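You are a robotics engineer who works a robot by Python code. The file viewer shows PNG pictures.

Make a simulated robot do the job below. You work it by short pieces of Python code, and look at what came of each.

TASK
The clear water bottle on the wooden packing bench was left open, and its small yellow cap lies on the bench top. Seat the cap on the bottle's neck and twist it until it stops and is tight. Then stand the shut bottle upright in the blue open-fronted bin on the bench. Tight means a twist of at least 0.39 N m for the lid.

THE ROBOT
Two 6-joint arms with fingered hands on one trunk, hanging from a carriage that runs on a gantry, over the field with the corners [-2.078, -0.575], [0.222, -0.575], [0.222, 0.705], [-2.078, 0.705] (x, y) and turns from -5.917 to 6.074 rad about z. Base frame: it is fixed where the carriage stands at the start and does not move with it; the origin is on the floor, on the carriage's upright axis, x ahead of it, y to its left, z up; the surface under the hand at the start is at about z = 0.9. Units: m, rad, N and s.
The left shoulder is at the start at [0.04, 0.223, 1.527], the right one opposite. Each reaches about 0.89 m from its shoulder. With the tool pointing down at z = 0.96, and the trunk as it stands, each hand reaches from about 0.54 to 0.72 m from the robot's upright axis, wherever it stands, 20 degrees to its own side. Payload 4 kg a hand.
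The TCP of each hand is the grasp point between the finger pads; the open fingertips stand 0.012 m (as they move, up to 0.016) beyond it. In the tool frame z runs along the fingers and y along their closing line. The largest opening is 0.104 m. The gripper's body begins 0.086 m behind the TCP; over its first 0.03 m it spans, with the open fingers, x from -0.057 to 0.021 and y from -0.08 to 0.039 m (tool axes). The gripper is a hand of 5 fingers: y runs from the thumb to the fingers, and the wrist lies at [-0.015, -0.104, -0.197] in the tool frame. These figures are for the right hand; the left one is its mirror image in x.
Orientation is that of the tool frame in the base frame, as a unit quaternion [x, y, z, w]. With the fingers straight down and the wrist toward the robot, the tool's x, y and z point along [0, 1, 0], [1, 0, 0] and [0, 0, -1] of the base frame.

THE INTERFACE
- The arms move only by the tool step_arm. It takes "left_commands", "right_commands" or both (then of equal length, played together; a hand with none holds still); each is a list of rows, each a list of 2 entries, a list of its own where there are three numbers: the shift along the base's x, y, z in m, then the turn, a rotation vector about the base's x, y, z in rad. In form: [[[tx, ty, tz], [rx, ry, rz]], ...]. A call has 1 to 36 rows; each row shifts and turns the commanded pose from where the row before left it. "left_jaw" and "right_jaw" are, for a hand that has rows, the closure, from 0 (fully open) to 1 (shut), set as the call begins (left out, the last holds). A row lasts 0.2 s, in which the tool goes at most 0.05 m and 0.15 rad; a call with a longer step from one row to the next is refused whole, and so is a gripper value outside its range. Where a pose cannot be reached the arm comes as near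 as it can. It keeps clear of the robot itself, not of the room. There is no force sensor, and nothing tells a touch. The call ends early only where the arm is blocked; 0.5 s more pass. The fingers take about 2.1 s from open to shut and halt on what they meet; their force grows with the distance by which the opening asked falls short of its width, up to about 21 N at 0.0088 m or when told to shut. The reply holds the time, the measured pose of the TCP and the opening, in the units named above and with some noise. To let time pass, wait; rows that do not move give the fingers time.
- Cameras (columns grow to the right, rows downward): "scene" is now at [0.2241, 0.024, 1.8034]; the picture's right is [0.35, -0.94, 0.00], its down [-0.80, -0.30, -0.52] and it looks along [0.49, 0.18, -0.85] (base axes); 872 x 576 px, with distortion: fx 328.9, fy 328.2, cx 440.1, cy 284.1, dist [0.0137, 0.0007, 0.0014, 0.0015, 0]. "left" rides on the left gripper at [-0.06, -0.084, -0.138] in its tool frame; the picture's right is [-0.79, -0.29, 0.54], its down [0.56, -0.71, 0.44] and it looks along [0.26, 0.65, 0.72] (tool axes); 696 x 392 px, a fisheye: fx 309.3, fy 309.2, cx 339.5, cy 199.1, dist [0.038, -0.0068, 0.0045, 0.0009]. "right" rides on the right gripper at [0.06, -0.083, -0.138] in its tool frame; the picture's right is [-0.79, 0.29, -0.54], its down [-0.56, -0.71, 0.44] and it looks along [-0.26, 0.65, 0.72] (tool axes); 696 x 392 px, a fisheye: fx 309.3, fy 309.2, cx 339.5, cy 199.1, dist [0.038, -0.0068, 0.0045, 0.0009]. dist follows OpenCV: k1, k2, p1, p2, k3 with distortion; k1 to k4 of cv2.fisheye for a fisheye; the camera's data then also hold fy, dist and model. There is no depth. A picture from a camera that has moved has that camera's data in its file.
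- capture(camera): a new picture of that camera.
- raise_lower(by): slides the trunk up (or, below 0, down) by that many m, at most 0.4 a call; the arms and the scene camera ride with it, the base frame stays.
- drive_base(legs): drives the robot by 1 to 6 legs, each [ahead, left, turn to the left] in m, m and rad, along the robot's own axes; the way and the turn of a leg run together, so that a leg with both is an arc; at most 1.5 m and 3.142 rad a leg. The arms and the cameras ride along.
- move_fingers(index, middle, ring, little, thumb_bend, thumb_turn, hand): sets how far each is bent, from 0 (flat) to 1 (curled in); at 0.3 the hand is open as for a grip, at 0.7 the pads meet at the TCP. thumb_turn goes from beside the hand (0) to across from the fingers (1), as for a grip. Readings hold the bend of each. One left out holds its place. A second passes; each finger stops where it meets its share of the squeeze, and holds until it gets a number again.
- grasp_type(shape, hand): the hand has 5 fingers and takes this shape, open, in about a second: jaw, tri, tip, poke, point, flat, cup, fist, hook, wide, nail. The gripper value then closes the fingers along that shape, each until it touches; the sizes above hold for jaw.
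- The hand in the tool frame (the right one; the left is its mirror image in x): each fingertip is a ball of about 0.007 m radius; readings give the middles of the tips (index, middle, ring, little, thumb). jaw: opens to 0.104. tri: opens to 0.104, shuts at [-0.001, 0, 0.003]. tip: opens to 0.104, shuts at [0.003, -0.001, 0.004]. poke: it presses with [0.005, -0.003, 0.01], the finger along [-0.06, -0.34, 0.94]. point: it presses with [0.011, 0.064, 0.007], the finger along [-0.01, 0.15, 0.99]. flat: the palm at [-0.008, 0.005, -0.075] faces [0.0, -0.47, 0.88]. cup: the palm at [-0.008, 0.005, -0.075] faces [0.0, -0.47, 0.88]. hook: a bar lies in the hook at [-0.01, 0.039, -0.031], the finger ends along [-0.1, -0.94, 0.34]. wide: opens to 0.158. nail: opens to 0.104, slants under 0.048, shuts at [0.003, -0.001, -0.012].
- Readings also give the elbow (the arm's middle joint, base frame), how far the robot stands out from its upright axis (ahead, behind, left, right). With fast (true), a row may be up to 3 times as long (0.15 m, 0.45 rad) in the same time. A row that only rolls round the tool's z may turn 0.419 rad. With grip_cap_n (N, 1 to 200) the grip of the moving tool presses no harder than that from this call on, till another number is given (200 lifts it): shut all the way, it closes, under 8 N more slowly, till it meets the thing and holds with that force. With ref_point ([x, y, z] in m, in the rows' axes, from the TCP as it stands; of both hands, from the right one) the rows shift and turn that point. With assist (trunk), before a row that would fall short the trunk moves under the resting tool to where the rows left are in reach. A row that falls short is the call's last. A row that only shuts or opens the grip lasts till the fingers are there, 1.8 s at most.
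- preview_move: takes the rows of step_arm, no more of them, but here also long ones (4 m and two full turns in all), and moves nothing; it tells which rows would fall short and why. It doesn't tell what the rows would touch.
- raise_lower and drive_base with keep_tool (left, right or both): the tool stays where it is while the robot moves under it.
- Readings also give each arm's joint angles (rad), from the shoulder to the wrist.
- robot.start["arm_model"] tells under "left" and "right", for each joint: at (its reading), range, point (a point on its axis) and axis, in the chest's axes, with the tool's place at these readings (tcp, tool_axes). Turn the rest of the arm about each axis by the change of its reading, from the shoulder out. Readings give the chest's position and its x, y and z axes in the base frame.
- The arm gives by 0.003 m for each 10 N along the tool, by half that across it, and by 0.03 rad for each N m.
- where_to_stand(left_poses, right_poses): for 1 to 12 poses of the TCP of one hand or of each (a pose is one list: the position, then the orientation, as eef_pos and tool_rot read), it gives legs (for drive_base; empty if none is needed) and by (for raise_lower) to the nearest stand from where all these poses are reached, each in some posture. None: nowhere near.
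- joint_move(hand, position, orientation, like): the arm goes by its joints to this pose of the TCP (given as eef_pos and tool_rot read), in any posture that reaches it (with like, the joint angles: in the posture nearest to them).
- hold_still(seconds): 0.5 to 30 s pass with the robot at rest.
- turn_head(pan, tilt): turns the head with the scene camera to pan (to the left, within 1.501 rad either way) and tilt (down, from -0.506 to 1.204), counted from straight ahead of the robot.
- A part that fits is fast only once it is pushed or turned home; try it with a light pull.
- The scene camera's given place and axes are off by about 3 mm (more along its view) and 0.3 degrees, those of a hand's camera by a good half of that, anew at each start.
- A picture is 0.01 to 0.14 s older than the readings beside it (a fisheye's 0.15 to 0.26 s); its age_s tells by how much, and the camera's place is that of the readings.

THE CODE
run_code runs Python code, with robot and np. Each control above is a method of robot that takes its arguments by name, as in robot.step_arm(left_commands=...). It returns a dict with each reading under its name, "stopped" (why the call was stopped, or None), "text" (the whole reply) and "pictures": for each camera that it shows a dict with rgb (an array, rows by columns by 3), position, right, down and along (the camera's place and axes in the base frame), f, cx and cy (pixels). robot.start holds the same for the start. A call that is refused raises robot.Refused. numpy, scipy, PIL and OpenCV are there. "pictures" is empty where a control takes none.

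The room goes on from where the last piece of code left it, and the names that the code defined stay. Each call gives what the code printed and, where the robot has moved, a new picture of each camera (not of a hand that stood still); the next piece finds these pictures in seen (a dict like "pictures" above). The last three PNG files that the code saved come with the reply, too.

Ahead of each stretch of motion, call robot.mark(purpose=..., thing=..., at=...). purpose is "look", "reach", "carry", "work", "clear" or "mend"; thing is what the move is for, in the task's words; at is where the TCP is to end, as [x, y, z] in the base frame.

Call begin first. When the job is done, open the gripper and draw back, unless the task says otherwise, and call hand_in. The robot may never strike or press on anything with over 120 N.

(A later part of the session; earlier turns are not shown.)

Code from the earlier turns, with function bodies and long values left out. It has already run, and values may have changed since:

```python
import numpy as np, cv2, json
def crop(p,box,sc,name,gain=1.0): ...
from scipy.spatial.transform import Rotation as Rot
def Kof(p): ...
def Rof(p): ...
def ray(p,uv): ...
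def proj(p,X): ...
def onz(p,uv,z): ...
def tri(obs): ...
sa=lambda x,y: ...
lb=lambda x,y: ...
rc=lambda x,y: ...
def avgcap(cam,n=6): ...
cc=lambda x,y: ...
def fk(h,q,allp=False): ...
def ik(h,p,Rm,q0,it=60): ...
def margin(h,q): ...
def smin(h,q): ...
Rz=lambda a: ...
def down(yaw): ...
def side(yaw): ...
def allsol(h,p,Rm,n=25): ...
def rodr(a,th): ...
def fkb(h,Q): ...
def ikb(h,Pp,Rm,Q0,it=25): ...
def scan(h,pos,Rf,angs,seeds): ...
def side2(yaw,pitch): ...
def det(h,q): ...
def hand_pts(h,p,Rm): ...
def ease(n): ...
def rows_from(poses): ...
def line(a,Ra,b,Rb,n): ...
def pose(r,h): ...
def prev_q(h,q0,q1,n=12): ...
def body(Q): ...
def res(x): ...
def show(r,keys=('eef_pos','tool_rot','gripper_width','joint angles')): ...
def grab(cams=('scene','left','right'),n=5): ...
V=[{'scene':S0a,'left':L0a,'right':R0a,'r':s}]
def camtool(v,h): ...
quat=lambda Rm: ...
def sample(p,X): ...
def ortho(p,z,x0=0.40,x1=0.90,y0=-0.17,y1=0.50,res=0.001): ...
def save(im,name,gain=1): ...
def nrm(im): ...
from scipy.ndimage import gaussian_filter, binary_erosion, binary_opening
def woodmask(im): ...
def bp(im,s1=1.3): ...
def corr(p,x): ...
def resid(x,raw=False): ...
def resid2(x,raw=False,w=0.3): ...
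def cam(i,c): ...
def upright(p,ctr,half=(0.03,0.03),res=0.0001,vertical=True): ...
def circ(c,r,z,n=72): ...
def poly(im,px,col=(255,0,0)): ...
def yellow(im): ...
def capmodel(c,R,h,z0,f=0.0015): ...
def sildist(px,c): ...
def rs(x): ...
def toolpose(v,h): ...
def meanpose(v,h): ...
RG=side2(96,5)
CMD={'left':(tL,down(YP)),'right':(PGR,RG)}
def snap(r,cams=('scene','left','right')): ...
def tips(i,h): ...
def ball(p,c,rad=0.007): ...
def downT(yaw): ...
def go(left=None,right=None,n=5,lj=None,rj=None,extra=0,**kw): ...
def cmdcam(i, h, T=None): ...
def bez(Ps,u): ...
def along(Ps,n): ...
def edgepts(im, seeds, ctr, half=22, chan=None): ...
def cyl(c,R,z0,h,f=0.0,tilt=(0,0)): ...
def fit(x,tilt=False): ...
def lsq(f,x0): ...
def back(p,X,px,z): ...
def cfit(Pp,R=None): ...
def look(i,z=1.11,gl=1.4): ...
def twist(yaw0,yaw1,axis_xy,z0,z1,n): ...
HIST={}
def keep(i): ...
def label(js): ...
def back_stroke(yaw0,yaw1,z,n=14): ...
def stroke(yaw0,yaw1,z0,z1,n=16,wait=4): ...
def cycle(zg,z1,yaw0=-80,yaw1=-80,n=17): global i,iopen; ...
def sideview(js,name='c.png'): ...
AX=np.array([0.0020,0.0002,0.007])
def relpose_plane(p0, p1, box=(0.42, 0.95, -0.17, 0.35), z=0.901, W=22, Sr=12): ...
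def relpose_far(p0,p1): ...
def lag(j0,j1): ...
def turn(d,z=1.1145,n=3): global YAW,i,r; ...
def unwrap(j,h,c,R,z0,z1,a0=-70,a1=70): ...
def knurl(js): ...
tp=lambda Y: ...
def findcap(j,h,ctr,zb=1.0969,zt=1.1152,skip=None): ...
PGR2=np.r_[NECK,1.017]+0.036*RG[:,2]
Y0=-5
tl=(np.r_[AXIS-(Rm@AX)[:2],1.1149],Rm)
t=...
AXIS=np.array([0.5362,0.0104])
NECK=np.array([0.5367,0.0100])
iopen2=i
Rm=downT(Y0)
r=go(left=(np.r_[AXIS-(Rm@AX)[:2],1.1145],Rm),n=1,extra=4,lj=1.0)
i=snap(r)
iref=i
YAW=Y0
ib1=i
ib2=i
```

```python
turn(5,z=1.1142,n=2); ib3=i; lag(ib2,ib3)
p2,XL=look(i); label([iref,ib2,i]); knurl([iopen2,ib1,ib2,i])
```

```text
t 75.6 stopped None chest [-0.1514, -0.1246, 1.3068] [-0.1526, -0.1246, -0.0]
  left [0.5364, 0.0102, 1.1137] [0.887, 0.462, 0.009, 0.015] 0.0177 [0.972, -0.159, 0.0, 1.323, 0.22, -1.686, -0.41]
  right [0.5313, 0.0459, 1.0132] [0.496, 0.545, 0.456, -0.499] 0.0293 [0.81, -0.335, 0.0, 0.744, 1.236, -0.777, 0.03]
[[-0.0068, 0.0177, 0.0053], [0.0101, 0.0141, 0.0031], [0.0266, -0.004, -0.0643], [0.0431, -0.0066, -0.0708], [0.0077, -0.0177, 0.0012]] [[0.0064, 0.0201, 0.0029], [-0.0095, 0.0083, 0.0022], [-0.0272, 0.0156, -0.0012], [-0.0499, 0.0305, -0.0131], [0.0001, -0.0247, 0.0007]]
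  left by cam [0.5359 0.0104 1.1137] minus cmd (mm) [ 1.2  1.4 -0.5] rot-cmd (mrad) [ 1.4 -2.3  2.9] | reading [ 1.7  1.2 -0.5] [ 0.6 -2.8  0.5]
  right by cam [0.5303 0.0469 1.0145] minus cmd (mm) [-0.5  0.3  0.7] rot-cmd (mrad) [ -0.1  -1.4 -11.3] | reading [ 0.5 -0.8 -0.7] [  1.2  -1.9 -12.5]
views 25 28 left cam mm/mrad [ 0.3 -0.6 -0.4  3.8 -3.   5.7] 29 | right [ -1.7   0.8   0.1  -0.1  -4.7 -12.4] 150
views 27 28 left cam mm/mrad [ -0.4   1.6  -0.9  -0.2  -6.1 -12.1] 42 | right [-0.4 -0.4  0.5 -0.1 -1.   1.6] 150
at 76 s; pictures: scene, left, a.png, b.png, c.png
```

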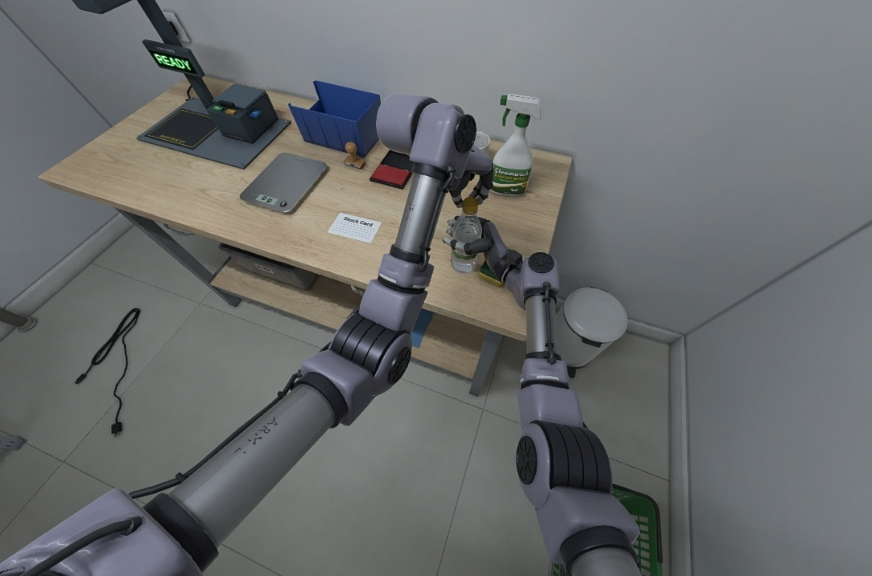

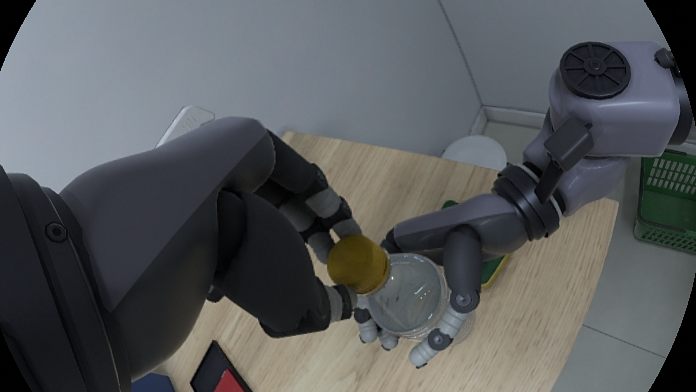

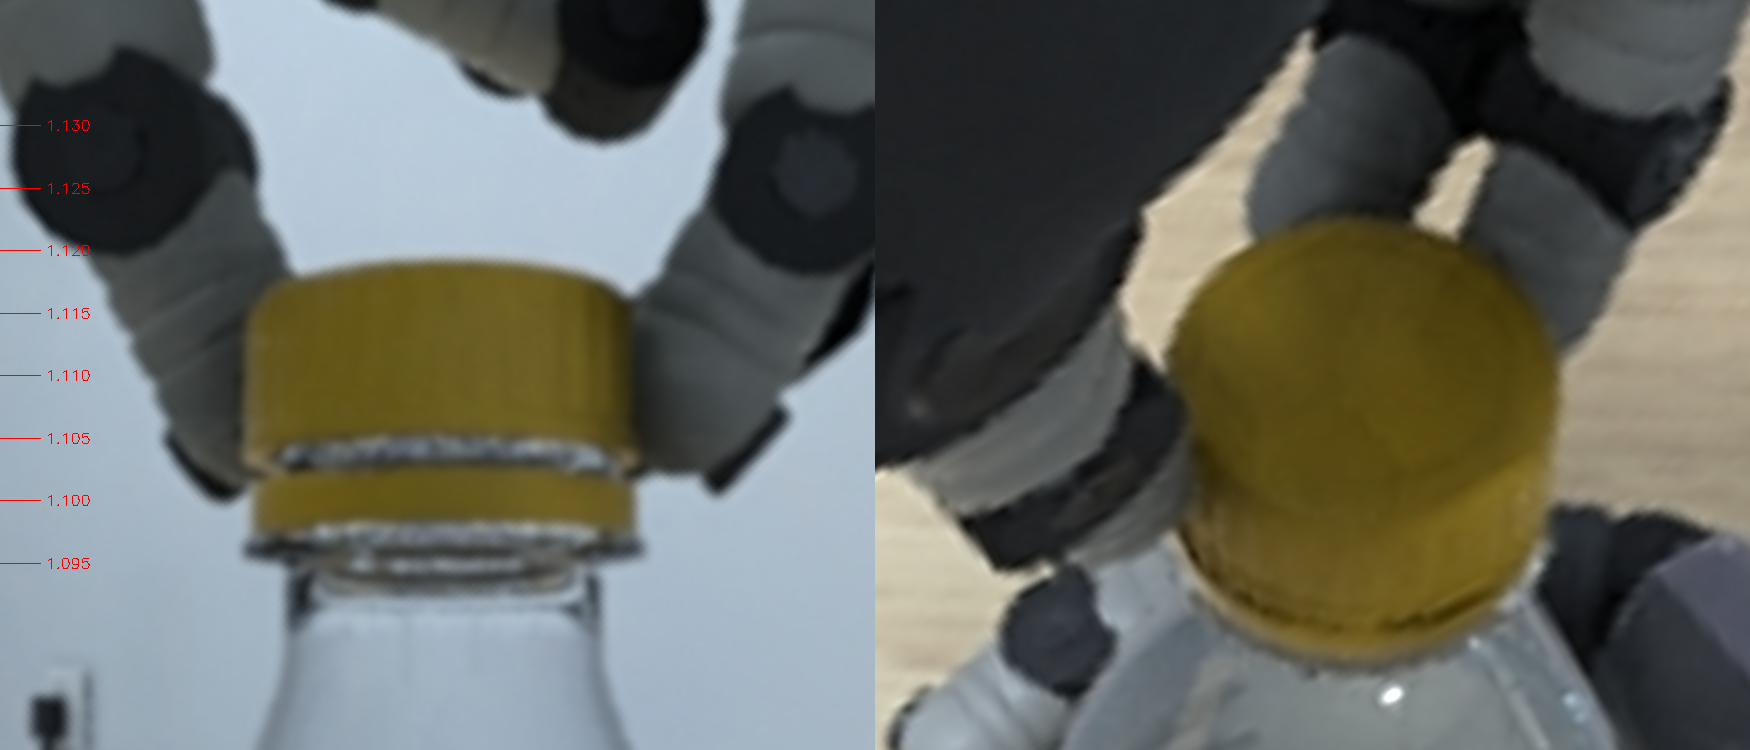

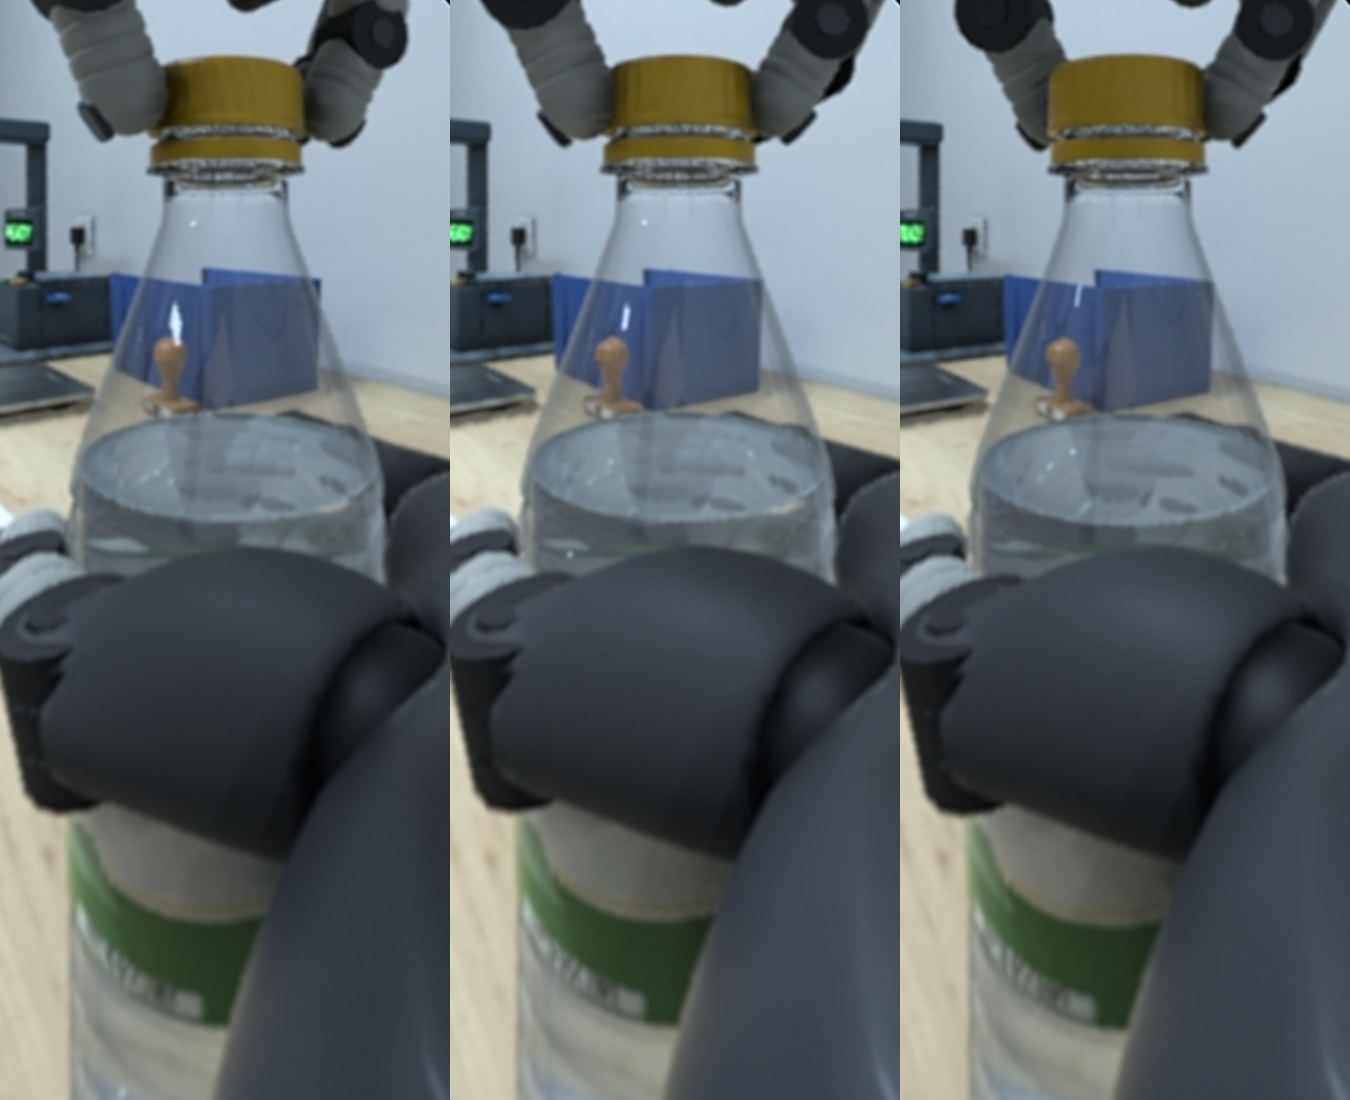

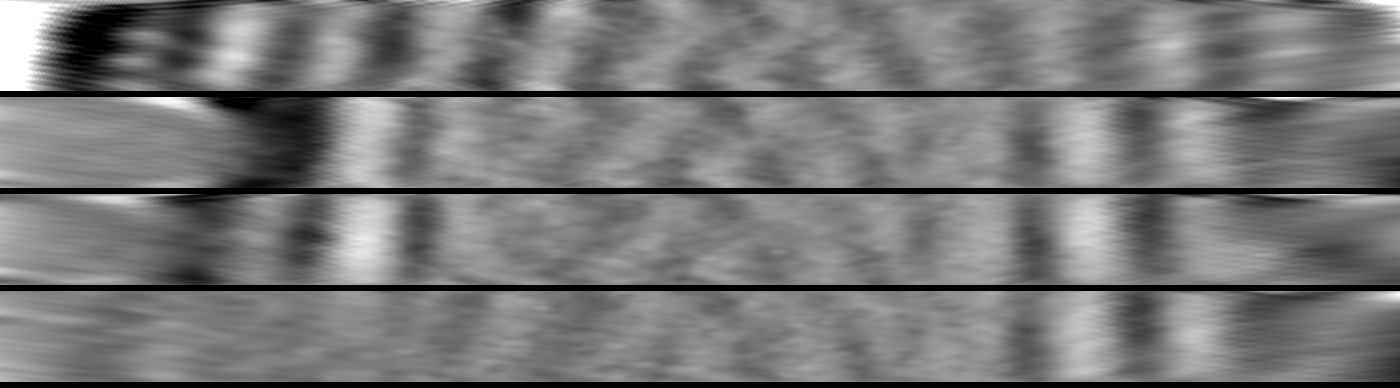

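```python
def ringcenter(j):
    # lateral place and distance of the neck from the flange's two ends, in the right camera
    p=cmdcam(j,'right',HIST[j]['right']); g=np.array([0.5355,0.013]); im,tp,X=upright(p,np.r_[g,1.099],(0.035,0.004),0.00005)
    row=cv2.GaussianBlur((im[...,0]-im[...,2]),(0,0),3)[65:95].mean(0); th=0.5*(np.percentile(row,85)+np.percentile(row,8)); k=np.where(row>th)[0]
    a,b=X[80,k[0]],X[80,k[-1]]; w=np.linalg.norm(a-b); c=(a+b)/2
    return p,(p['position']+(c-p['position'])*0.0302/w)[:2]
js=[17,18,21,22,23,24,25,26,27,28]; out=[];out2=[]
for j in js:
    p,c=ringcenter(j)
    a=np.radians(np.arange(-180,-55,0.1))
    def un(R,z0,z1,dz):
        z=np.arange(z1,z0,-dz); return sample(p,np.stack(np.broadcast_arrays(c[0]+R*np.cos(a)[None],c[1]+R*np.sin(a)[None],z[:,None]),-1))
    u=un(0.0155,1.106,1.113,0.00015).mean(2); u=u-gaussian_filter(u,(0,45)); u=gaussian_filter(u,(6,2))
    im=np.repeat((128+u*25)[...,None],3,2).astype(np.float32); cv2.putText(im,str(j),(5,30),0,0.9,(255,0,0),2)
    l=un(0.032,0.955,0.975,0.0003)*1.4
    out+= [im,l,np.zeros((5,len(a),3))]; print(j,c)
save(np.concatenate(out,0),'a.png')
```

```text
17 [0.5361 0.016 ]
18 [0.5362 0.0162]
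21 [0.5371 0.0169]
22 [0.5378 0.0125]
23 [0.5348 0.0102]
24 [0.5373 0.0094]
25 [0.5372 0.0105]
26 [0.538  0.0108]
27 [0.5381 0.0104]
28 [0.5365 0.0089]
at 76 s; pictures: a.png
```

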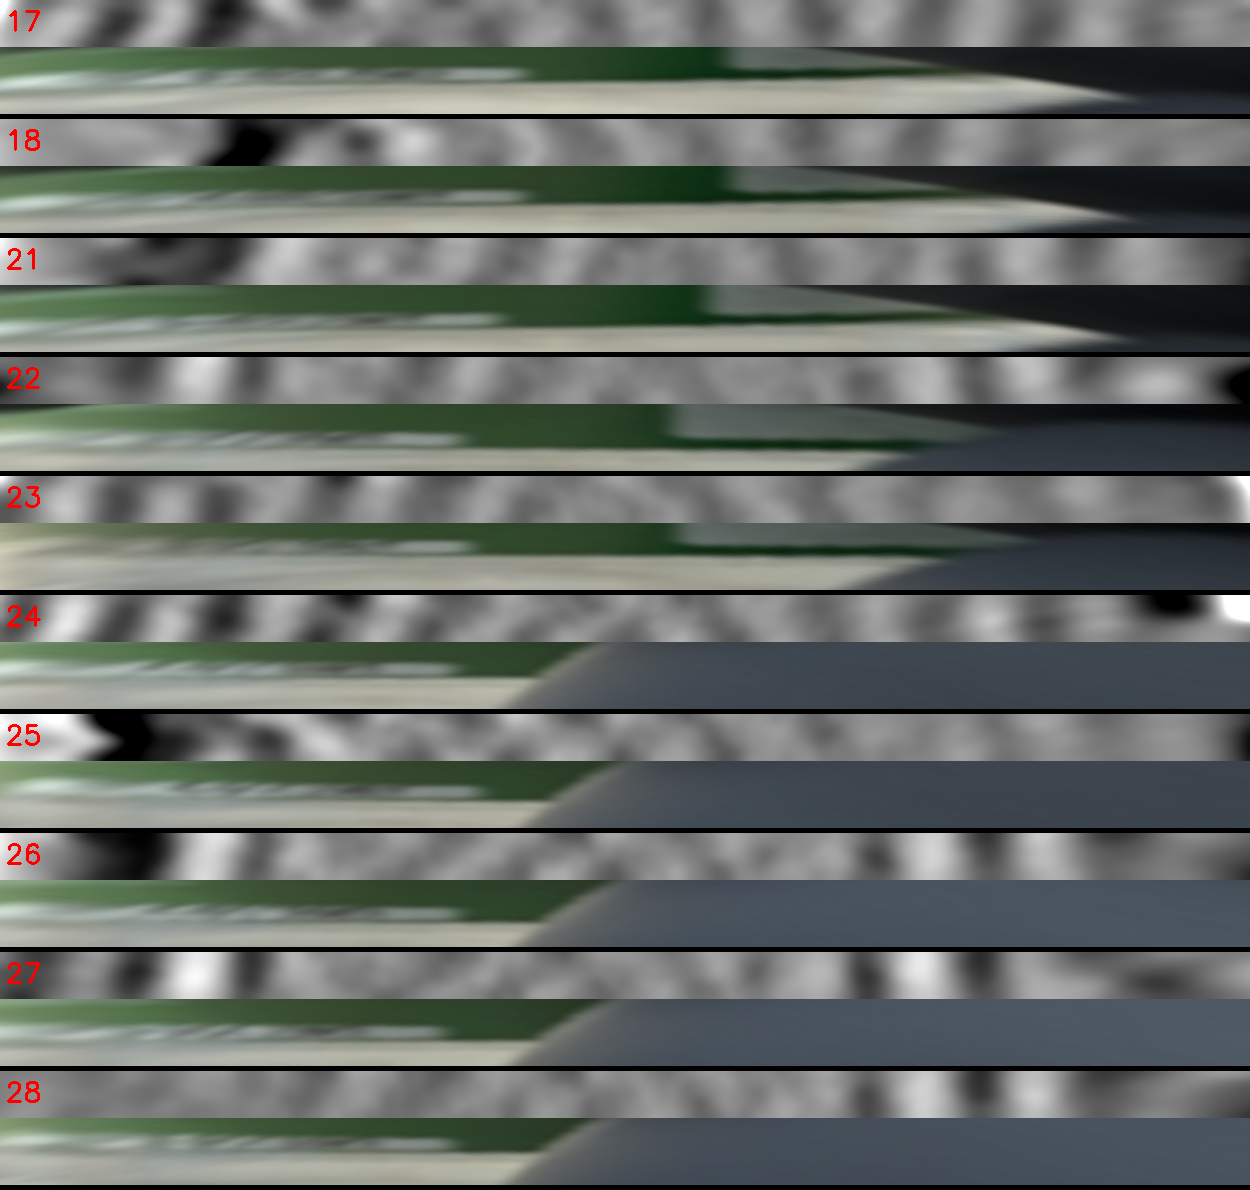

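```python
outs=[]
for j,c in((4,'scene'),(1,'left'),(2,'left')):
    p=cam(j,c); im,tp,X=upright(p,[0.902,0.551,0.96],(0.18,0.14),0.0006,False); im=im*1.6
    for z in(0.901,1.02):
        poly(im,tp([[0.829,0.436,z],[0.829,0.667,z],[0.976,0.667,z],[0.976,0.436,z],[0.829,0.436,z]]))
    poly(im,tp(circ([0.902,0.551],0.032,0.904)),(0,255,0)); outs.append(im)
save(np.concatenate(outs,1),'a.png')
CHn=np.array(r['chest position'])
a,Ra=CMD['right']; endR=np.array([0.49,-0.14,1.08]); RE=side2(90,5)
pathR=along([a,a-0.10*Ra[:,2],a-0.13*Ra[:,2],endR],9)
w=np.clip((np.arange(1,10)-4)/5,0,1); posesR=[(a,Ra)]*6+[(p_,side2(96-6*x,5)) for p_,x in zip(pathR,w)]
q=np.array(r['right_joint angles'])
for p_,Rm in posesR[6:]:
    q,e=ik('right',p_-CHn,Rm,q); print(p_,q.round(2),'%.4f %.3f %.3f'%(e,smin('right',q),body(q)[0]))
print(robot.preview_move(right_commands=rows_from([CMD['right']]+posesR))['text'])
CH3=np.array([0.17,0.26,CHn[2]+0.18]); q=np.array(r['left_joint angles'])
for z in(1.295,1.2,1.115):
    q,e=ik('left',np.array([0.902,0.551,z])-CH3,downT(-35),q); print(z,q.round(2),'%.4f %.3f %.3f %.3f'%(e,smin('left',q),body(q)[0],margin('left',q)))
print(YAW)
```

```text
[0.5318 0.0368 1.0147] [ 0.81 -0.32  0.    0.76  1.24 -0.8   0.04] 0.0000 0.038 0.045
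[0.5338 0.0173 1.0165] [ 0.79 -0.29  0.    0.82  1.23 -0.84  0.08] 0.0000 0.044 0.065
[ 0.5361 -0.0102  1.0194] [ 0.76 -0.25  0.    0.88  1.23 -0.88  0.12] 0.0000 0.050 0.098
[ 0.5367 -0.0426  1.0246] [ 0.73 -0.2   0.    0.97  1.23 -0.93  0.17] 0.0000 0.058 0.138
[ 0.5316 -0.0753  1.0345] [ 0.67 -0.16  0.    1.11  1.2  -0.97  0.26] 0.0000 0.071 0.159
[ 0.5197 -0.1021  1.0489] [ 0.6  -0.13  0.    1.28  1.17 -1.01  0.37] 0.0000 0.083 0.168
[ 0.5062 -0.1214  1.0634] [ 0.54 -0.11  0.    1.43  1.13 -1.04  0.46] 0.0000 0.093 0.166
[ 0.4956 -0.1339  1.0744] [ 0.5  -0.09  0.    1.53  1.1  -1.05  0.53] 0.0000 0.098 0.162
[ 0.49 -0.14  1.08] [ 0.47 -0.09  0.    1.58  1.07 -1.05  0.57] 0.0000 0.101 0.153
every row is in reach
right fingertips at the last pose, as now bent (base frame): [[0.511, -0.137, 1.086], [0.499, -0.138, 1.069], [0.507, -0.144, 1.053], [0.522, -0.158, 1.031], [0.467, -0.139, 1.079]]
1.295 [ 1.16  0.16  0.    0.94  0.5  -1.56 -0.6 ] 0.0000 0.073 0.555 0.444
1.2 [ 1.04  0.15  0.    0.88  0.51 -1.39 -0.68] 0.0000 0.068 0.544 0.555
1.115 [ 1.01  0.15  0.    0.66  0.55 -1.18 -0.79] 0.0000 0.044 0.535 0.547
-35
at 76 s; pictures: scene, a.png
```

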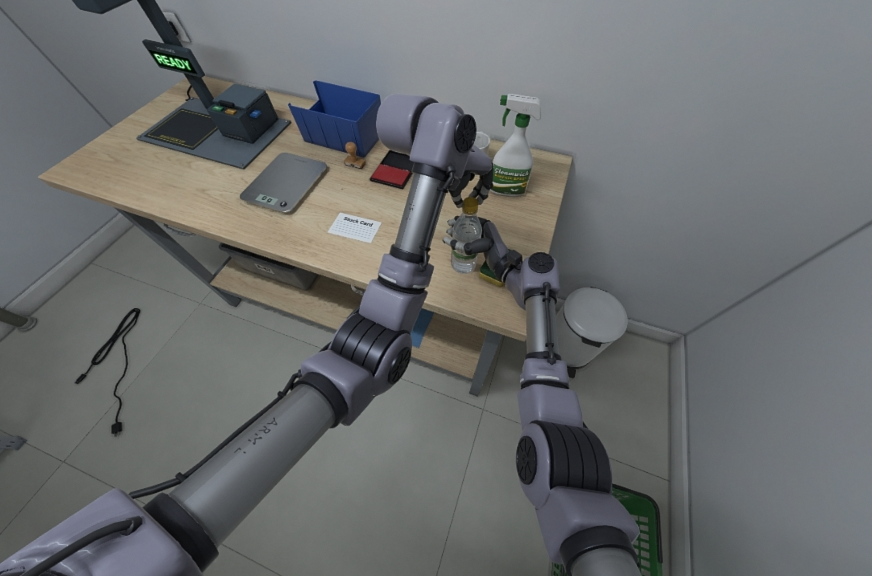

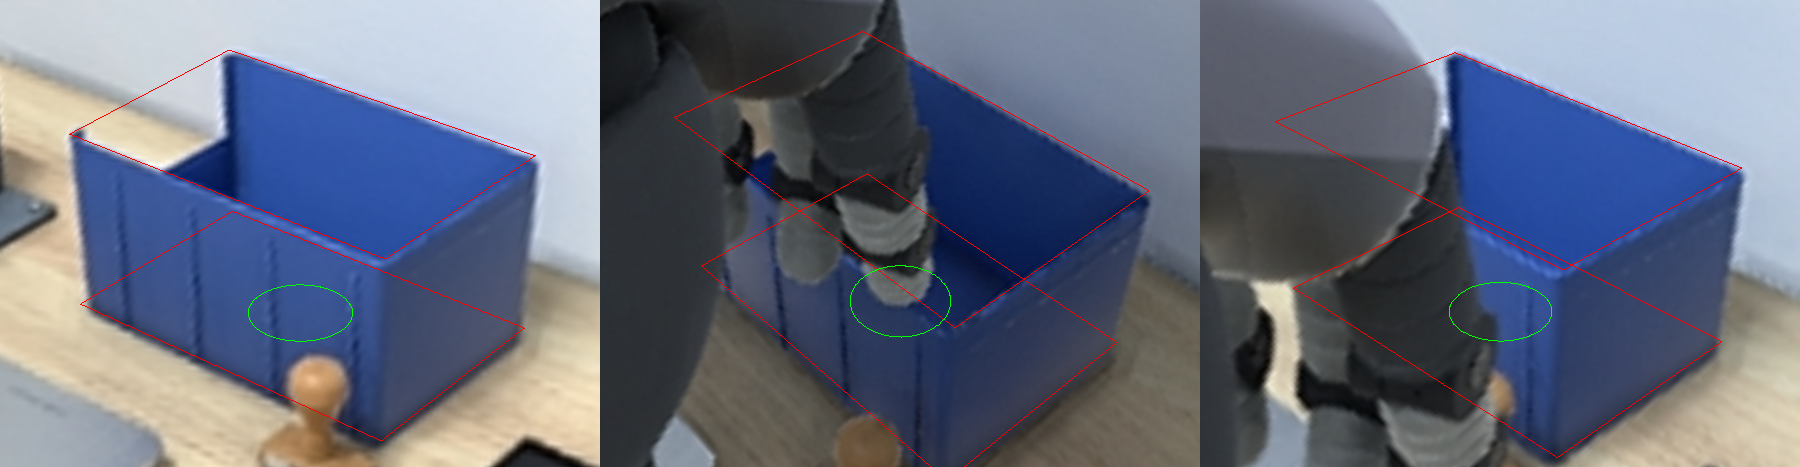

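```python
robot.mark(purpose='clear',thing='water bottle: right hand lets go',at=[0.49,-0.14,1.08])
r=go(right=posesR,rj=0.0,lj=0.52,n=len(posesR)); print(r['left_fingertips']); i=snap(r); keep(i); ifree=i
print('left spring-back from the peak',relpose_plane(cmdcam(ib2,'left',HIST[ib2]['left']),cmdcam(i,'left',HIST[i]['left'])))
c,im=findcap(i,'left',NECK); save(im,'b.png')
p=cmdcam(i,'right'); im,tp,X=upright(p,np.r_[NECK,1.02],(0.06,0.12),0.0002); save(im*1.2,'a.png')
```

```text
t 81.2 stopped None chest [-0.1515, -0.1246, 1.3067] [-0.1526, -0.1246, -0.0]
  left [0.5369, 0.0084, 1.1147] [0.887, 0.462, 0.007, 0.015] 0.0497 [0.972, -0.161, 0.0, 1.323, 0.218, -1.691, -0.41]
  right [0.492, -0.1405, 1.0782] [0.522, 0.52, 0.475, -0.48] 0.103 [0.48, -0.091, 0.0, 1.574, 1.073, -1.052, 0.571]
[[-0.0078, 0.032, 0.0046], [0.0103, 0.0319, 0.0039], [0.026, -0.0063, -0.0548], [0.0425, -0.0098, -0.0621], [-0.0001, -0.0331, 0.0027]]
  left by cam [0.5354 0.0074 1.1136] minus cmd (mm) [ 0.7 -1.6 -0.6] rot-cmd (mrad) [ 0.8  0.7 -0.2] | reading [ 2.2 -0.6  0.5] [-1.2  0.8  0.4]
  right by cam [ 0.4902 -0.1411  1.0809] minus cmd (mm) [ 0.2 -1.1  0.9] rot-cmd (mrad) [-0.2  7.3  2.8] | reading [ 2.  -0.5 -1.8] [0.2 7.1 2.7]
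left spring-back from the peak (array([ -1.0076,   1.4813,  -0.2362,   0.512 ,  -3.7354, -16.3665]), 39)
29 left [535.13  10.06  -0.83] 2.66
at 81 s; pictures: scene, right, left, b.png, a.png
```

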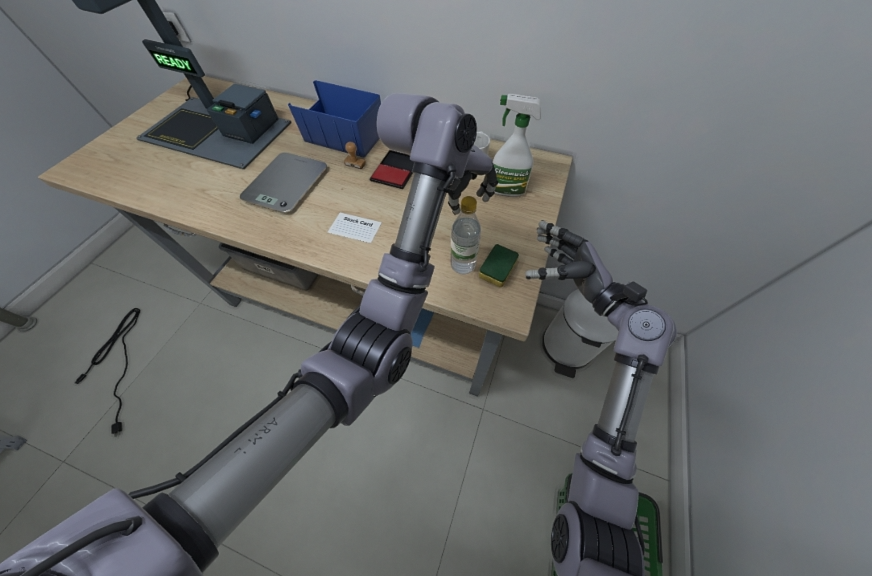

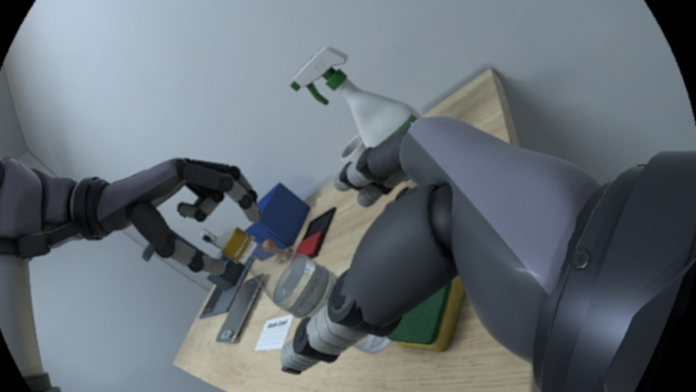

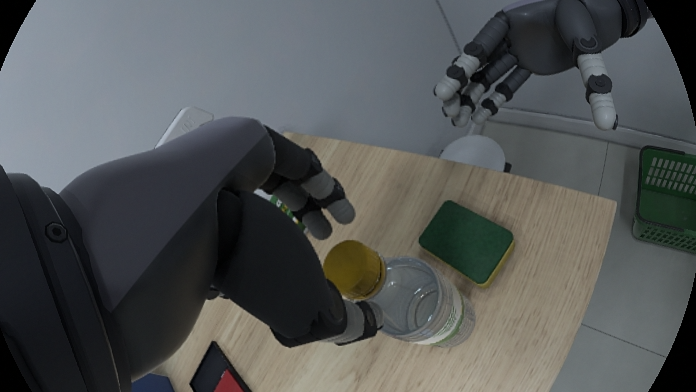

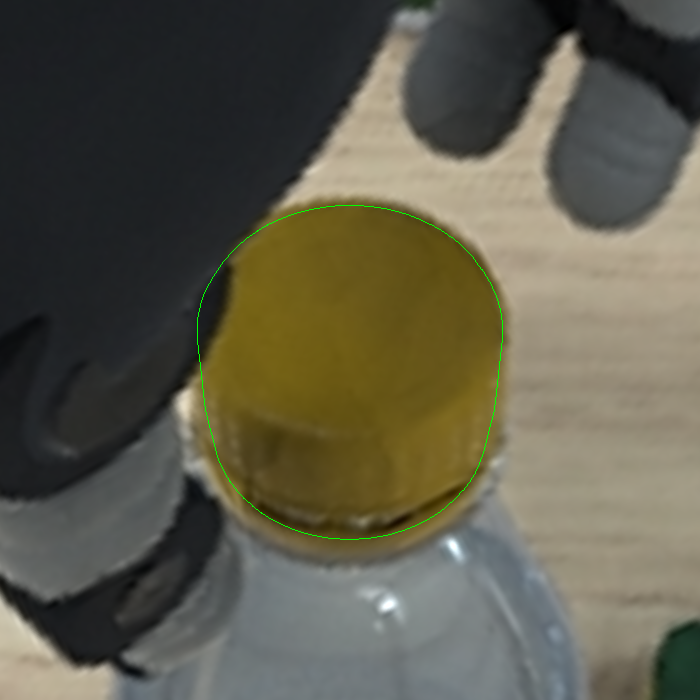

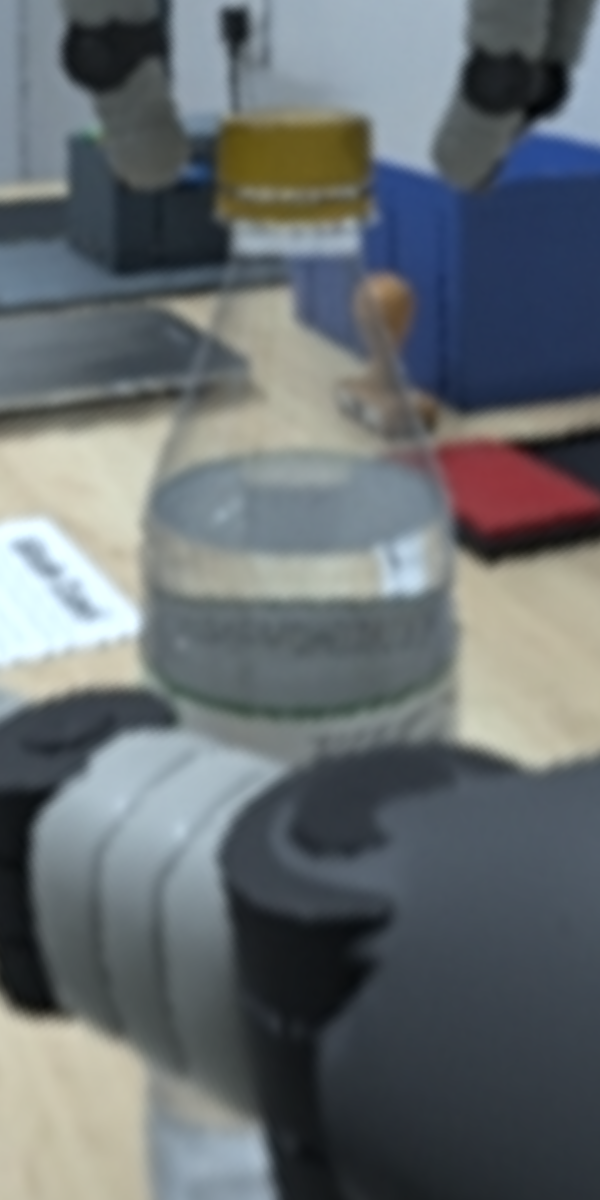

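```python
AXIS=np.array([0.5343,0.0100]); AX=np.array([0.0013,0.0002,0.007]); Rm=downT(YAW); pg=np.r_[AXIS-(Rm@AX)[:2],1.1142]
robot.mark(purpose='reach',thing='shut water bottle, by its cap',at=[float(x) for x in pg])
r=go(left=(pg,Rm),n=1,extra=5,lj=1.0); print(r['left_fingertips']); i=snap(r); keep(i); igrip=i
robot.mark(purpose='carry',thing='shut water bottle to the blue bin',at=[0.898,0.548,1.116])
r=go(left=(pg+[0,0,0.012],Rm),n=3,extra=1); print(r['left_fingertips']); i=snap(r); keep(i); ilift=i
outs=[];o2=[]
for j in(igrip,ilift):
    p=cmdcam(j,'right',HIST[j]['right']); im,tp,X=upright(p,np.r_[AXIS,1.02],(0.05,0.125),0.00025); outs.append(im*1.2)
    o2.append(cv2.resize(V[j]['left']['rgb'][200:360,290:490].astype(np.float32),None,fx=4,fy=4,interpolation=cv2.INTER_CUBIC)*1.6)
for j in(igrip,ilift):
    p=cam(j,'scene'); im,tp,X=upright(p,np.r_[AXIS,1.0],(0.05,0.15),0.0003); outs.append(im*1.3)
save(np.concatenate(outs,1),'a.png'); save(np.concatenate(o2,1),'b.png')
```

```text
t 82.9 stopped None chest [-0.1515, -0.1246, 1.3067] [-0.1526, -0.1246, -0.0]
  left [0.5339, 0.0097, 1.1136] [0.887, 0.462, 0.007, 0.015] 0.0239 [0.969, -0.161, 0.0, 1.332, 0.22, -1.696, -0.41]
  right [0.4919, -0.1403, 1.0783] [0.522, 0.52, 0.475, -0.48] 0.103 [0.48, -0.091, 0.0, 1.574, 1.073, -1.052, 0.571]
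[[-0.007, 0.0202, 0.0041], [0.0096, 0.0189, 0.0039], [0.026, -0.006, -0.0588], [0.0417, -0.0107, -0.0656], [0.0008, -0.0187, 0.0028]]
  left by cam [0.534  0.0089 1.1142] minus cmd (mm) [ 0.8 -0.2 -0. ] rot-cmd (mrad) [0.7 1.5 0.8] | reading [ 0.7  0.5 -0.6] [-1.2  0.8  0.4]
  right by cam [ 0.4901 -0.141   1.081 ] minus cmd (mm) [ 0.1 -1.   1. ] rot-cmd (mrad) [-0.2  7.2  2.7] | reading [ 1.9 -0.3 -1.7] [0.2 7.1 2.7]
t 84.0 stopped None chest [-0.1517, -0.1247, 1.3067] [-0.1526, -0.1246, -0.0]
  left [0.5338, 0.0102, 1.1255] [0.887, 0.462, 0.007, 0.015] 0.0226 [0.99, -0.161, 0.0, 1.332, 0.222, -1.716, -0.401]
  right [0.4919, -0.1402, 1.0778] [0.522, 0.52, 0.475, -0.48] 0.103 [0.48, -0.091, 0.0, 1.573, 1.073, -1.051, 0.569]
[[-0.0071, 0.0189, 0.004], [0.0096, 0.0189, 0.0039], [0.0264, -0.0044, -0.0663], [0.0433, -0.0076, -0.0704], [-0.0001, -0.0191, 0.0032]]
  left by cam [0.5334 0.0096 1.1249] minus cmd (mm) [ 0.2  0.4 -1.3] rot-cmd (mrad) [-0.5  0.7  0.2] | reading [ 0.6  1.  -0.7] [-1.2  0.8  0.4]
  right by cam [ 0.4897 -0.1414  1.0801] minus cmd (mm) [-0.3 -1.4  0.1] rot-cmd (mrad) [-0.1  8.   3.2] | reading [ 1.9 -0.2 -2.2] [0.2 7.1 2.7]
at 85 s; pictures: scene, left, a.png, b.png
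```

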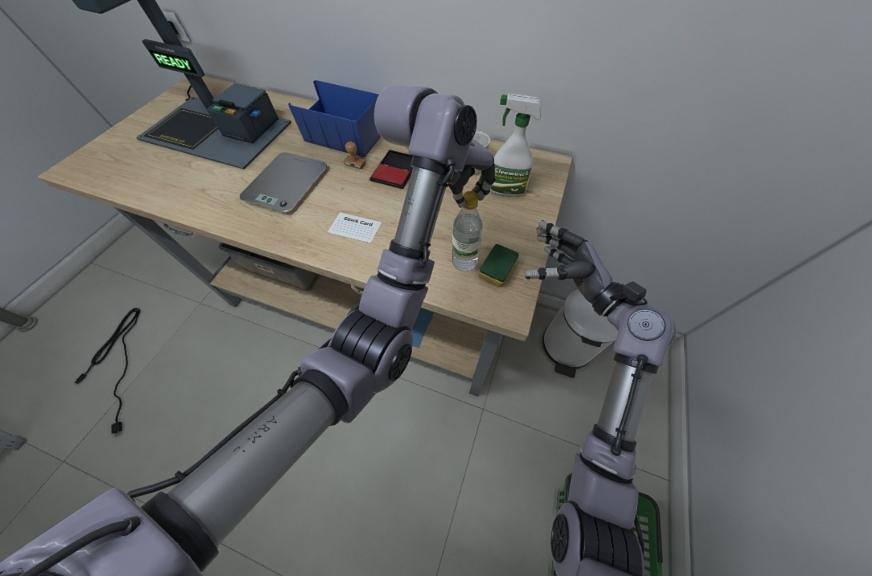

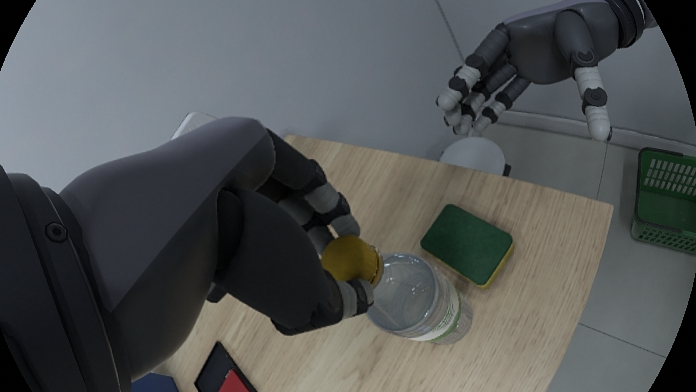

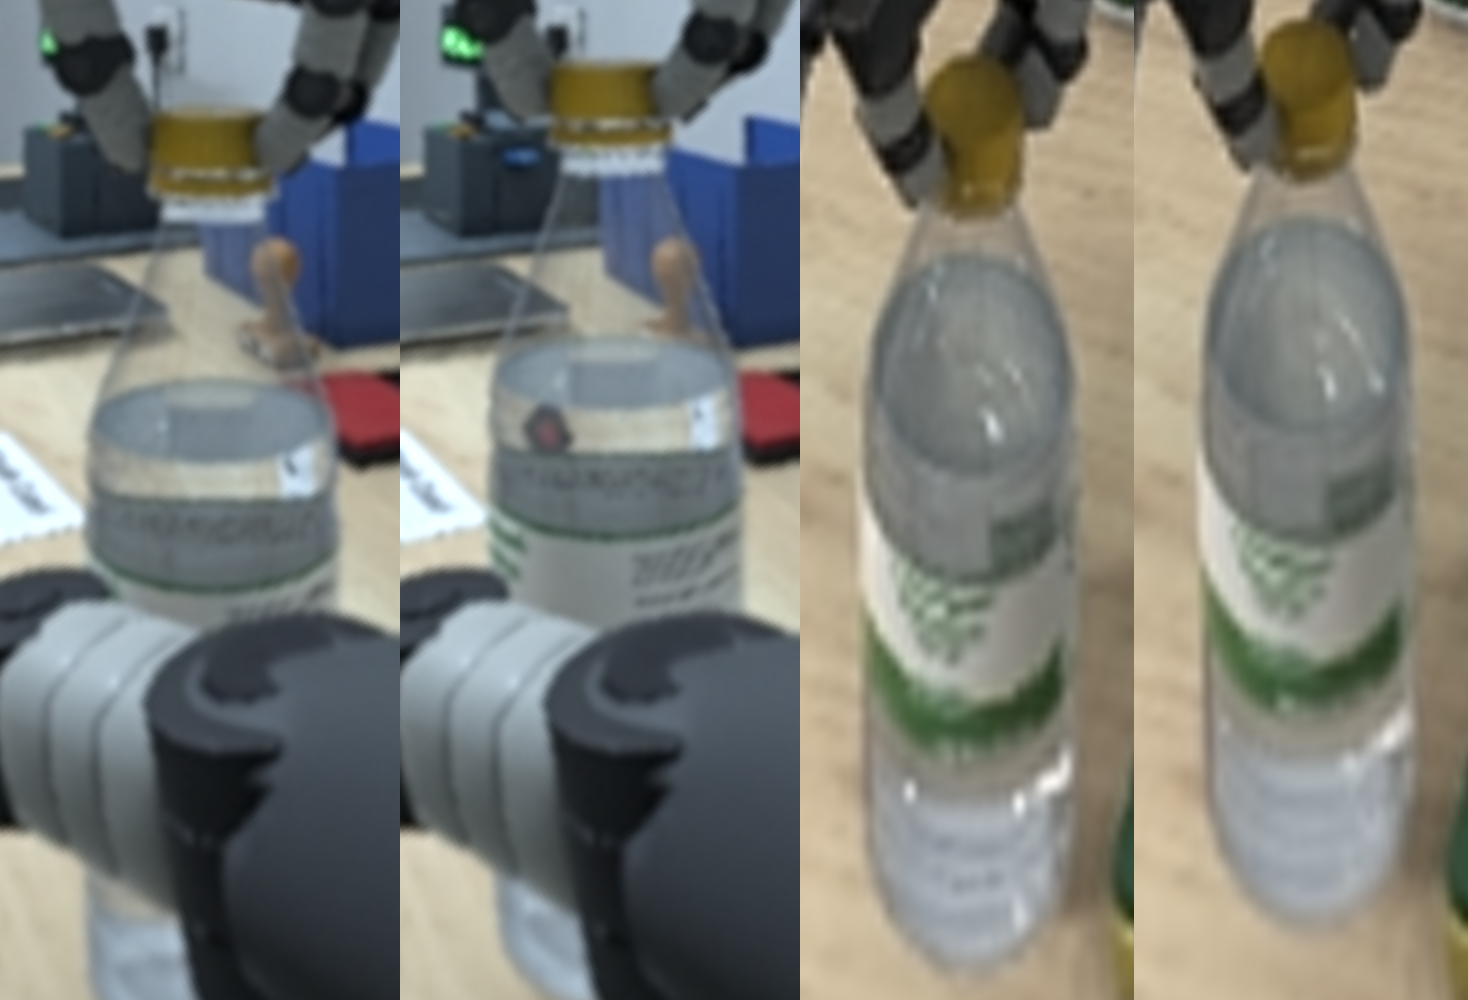

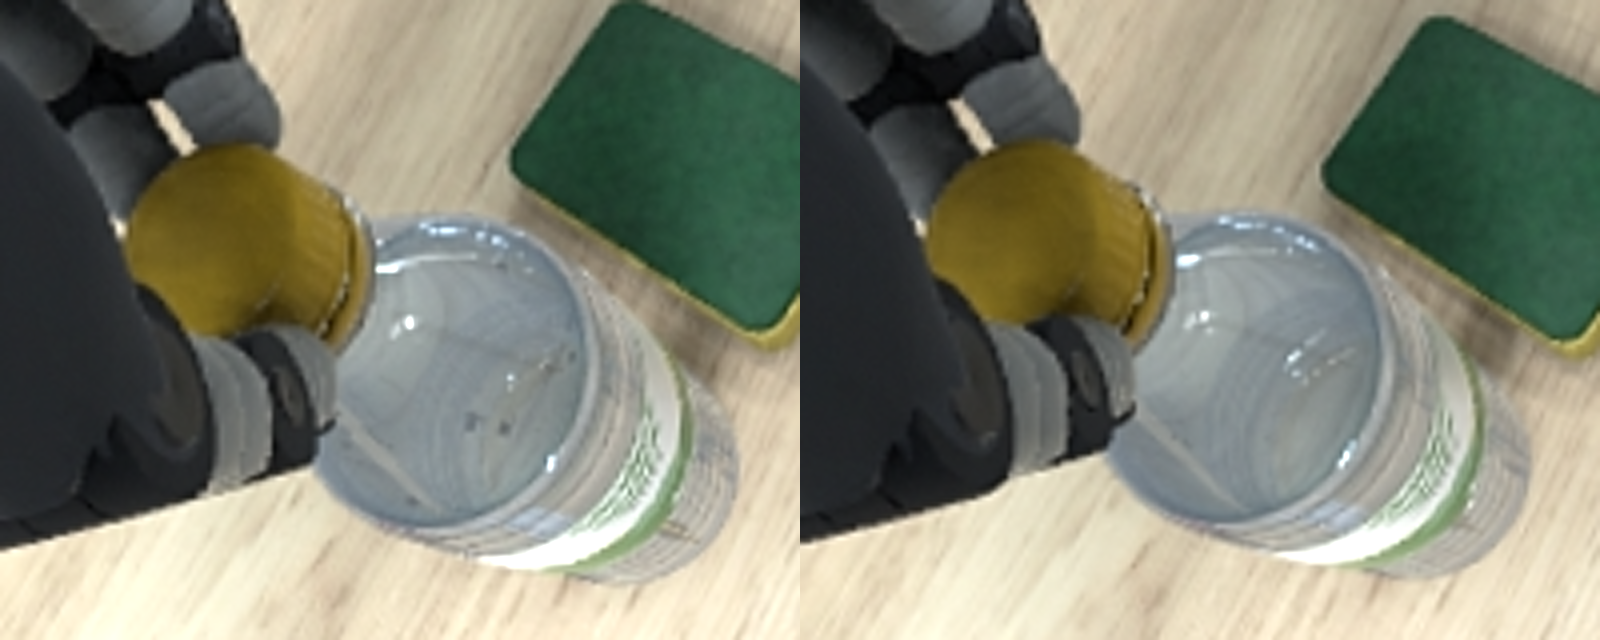

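```python
c0=np.array(r['chest position'])
r=robot.raise_lower(by=0.17); show(r); print(r['left_fingertips'])
if r['stopped'] is None and r['left_gripper_width']>0.016:
    r=robot.drive_base(legs=[[0.342,0.405,0.0]]); show(r); print(r['left_fingertips'],r['chest axes'])
v=grab(); v['r']=r; V.append(v); i=len(V)-1
for h in('left','right'): print(h,meanpose(v,h)[0])
print('cmd shifted',CMD['left'][0]+np.array(r['chest position'])-c0)
CMD={h:meanpose(v,h) for h in('left','right')}; keep(i)
print(Rot.from_matrix(CMD['left'][1]@downT(YAW).T).as_rotvec())
BIN=np.array([0.898,0.549])
def binview(i,cams=('scene','left','right')):
    outs=[]
    for c in cams:
        p=cam(i,c); im,tp,X=upright(p,[*BIN,1.0],(0.2,0.18),0.0006,False); im=im*1.6
        for z in(0.901,1.02):
            poly(im,tp([[0.825,0.434,z],[0.825,0.665,z],[0.972,0.665,z],[0.972,0.434,z],[0.825,0.434,z]]))
        poly(im,tp(circ(BIN,0.032,0.904)),(0,255,0)); outs.append(im)
    save(np.concatenate(outs,1),'a.png')
binview(i)
save(np.concatenate([cv2.resize(V[j]['left']['rgb'][200:360,290:490].astype(np.float32),None,fx=4,fy=4,interpolation=cv2.INTER_CUBIC)*1.6 for j in(ilift,i)],1),'b.png')
```

```text
t 87.4 stopped None chest [-0.1526, -0.1237, 1.4734] [-0.1526, -0.1246, -0.0]
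  left [0.5342, 0.0086, 1.2948] [0.887, 0.462, 0.007, 0.015] 0.0226 [0.993, -0.161, 0.0, 1.33, 0.22, -1.717, -0.4]
  right [0.4908, -0.1409, 1.2492] [0.523, 0.519, 0.475, -0.48] 0.103 [0.482, -0.093, 0.0, 1.578, 1.068, -1.054, 0.576]
[[-0.0071, 0.0189, 0.004], [0.0096, 0.0189, 0.0039], [0.0269, -0.005, -0.0651], [0.0429, -0.0068, -0.071], [-0.0001, -0.0191, 0.0032]]
t 100.6 stopped None chest [0.1867, 0.2791, 1.4754] [0.1868, 0.28, 0.001]
  left [0.872, 0.4123, 1.2946] [0.886, 0.463, 0.007, 0.014] 0.0226 [0.995, -0.161, 0.0, 1.33, 0.222, -1.719, -0.4]
  right [0.8303, 0.2626, 1.2489] [0.522, 0.52, 0.475, -0.481] 0.103 [0.482, -0.093, 0.0, 1.578, 1.068, -1.054, 0.576]
[[-0.0073, 0.0182, 0.0031], [0.0094, 0.0173, 0.0028], [0.0269, -0.005, -0.0651], [0.0429, -0.0068, -0.071], [-0.0001, -0.0191, 0.0032]] [[1.0, 0.0005, -0.0002], [-0.0005, 1.0, 0.0], [0.0002, 0.0, 1.0]]
left [0.8726 0.4126 1.2947]
right [0.8302 0.263  1.2487]
cmd shifted [0.8716 0.413  1.2949]
[0.0015 0.0012 0.0027]
at 102 s; pictures: scene, right, left, b.png
```

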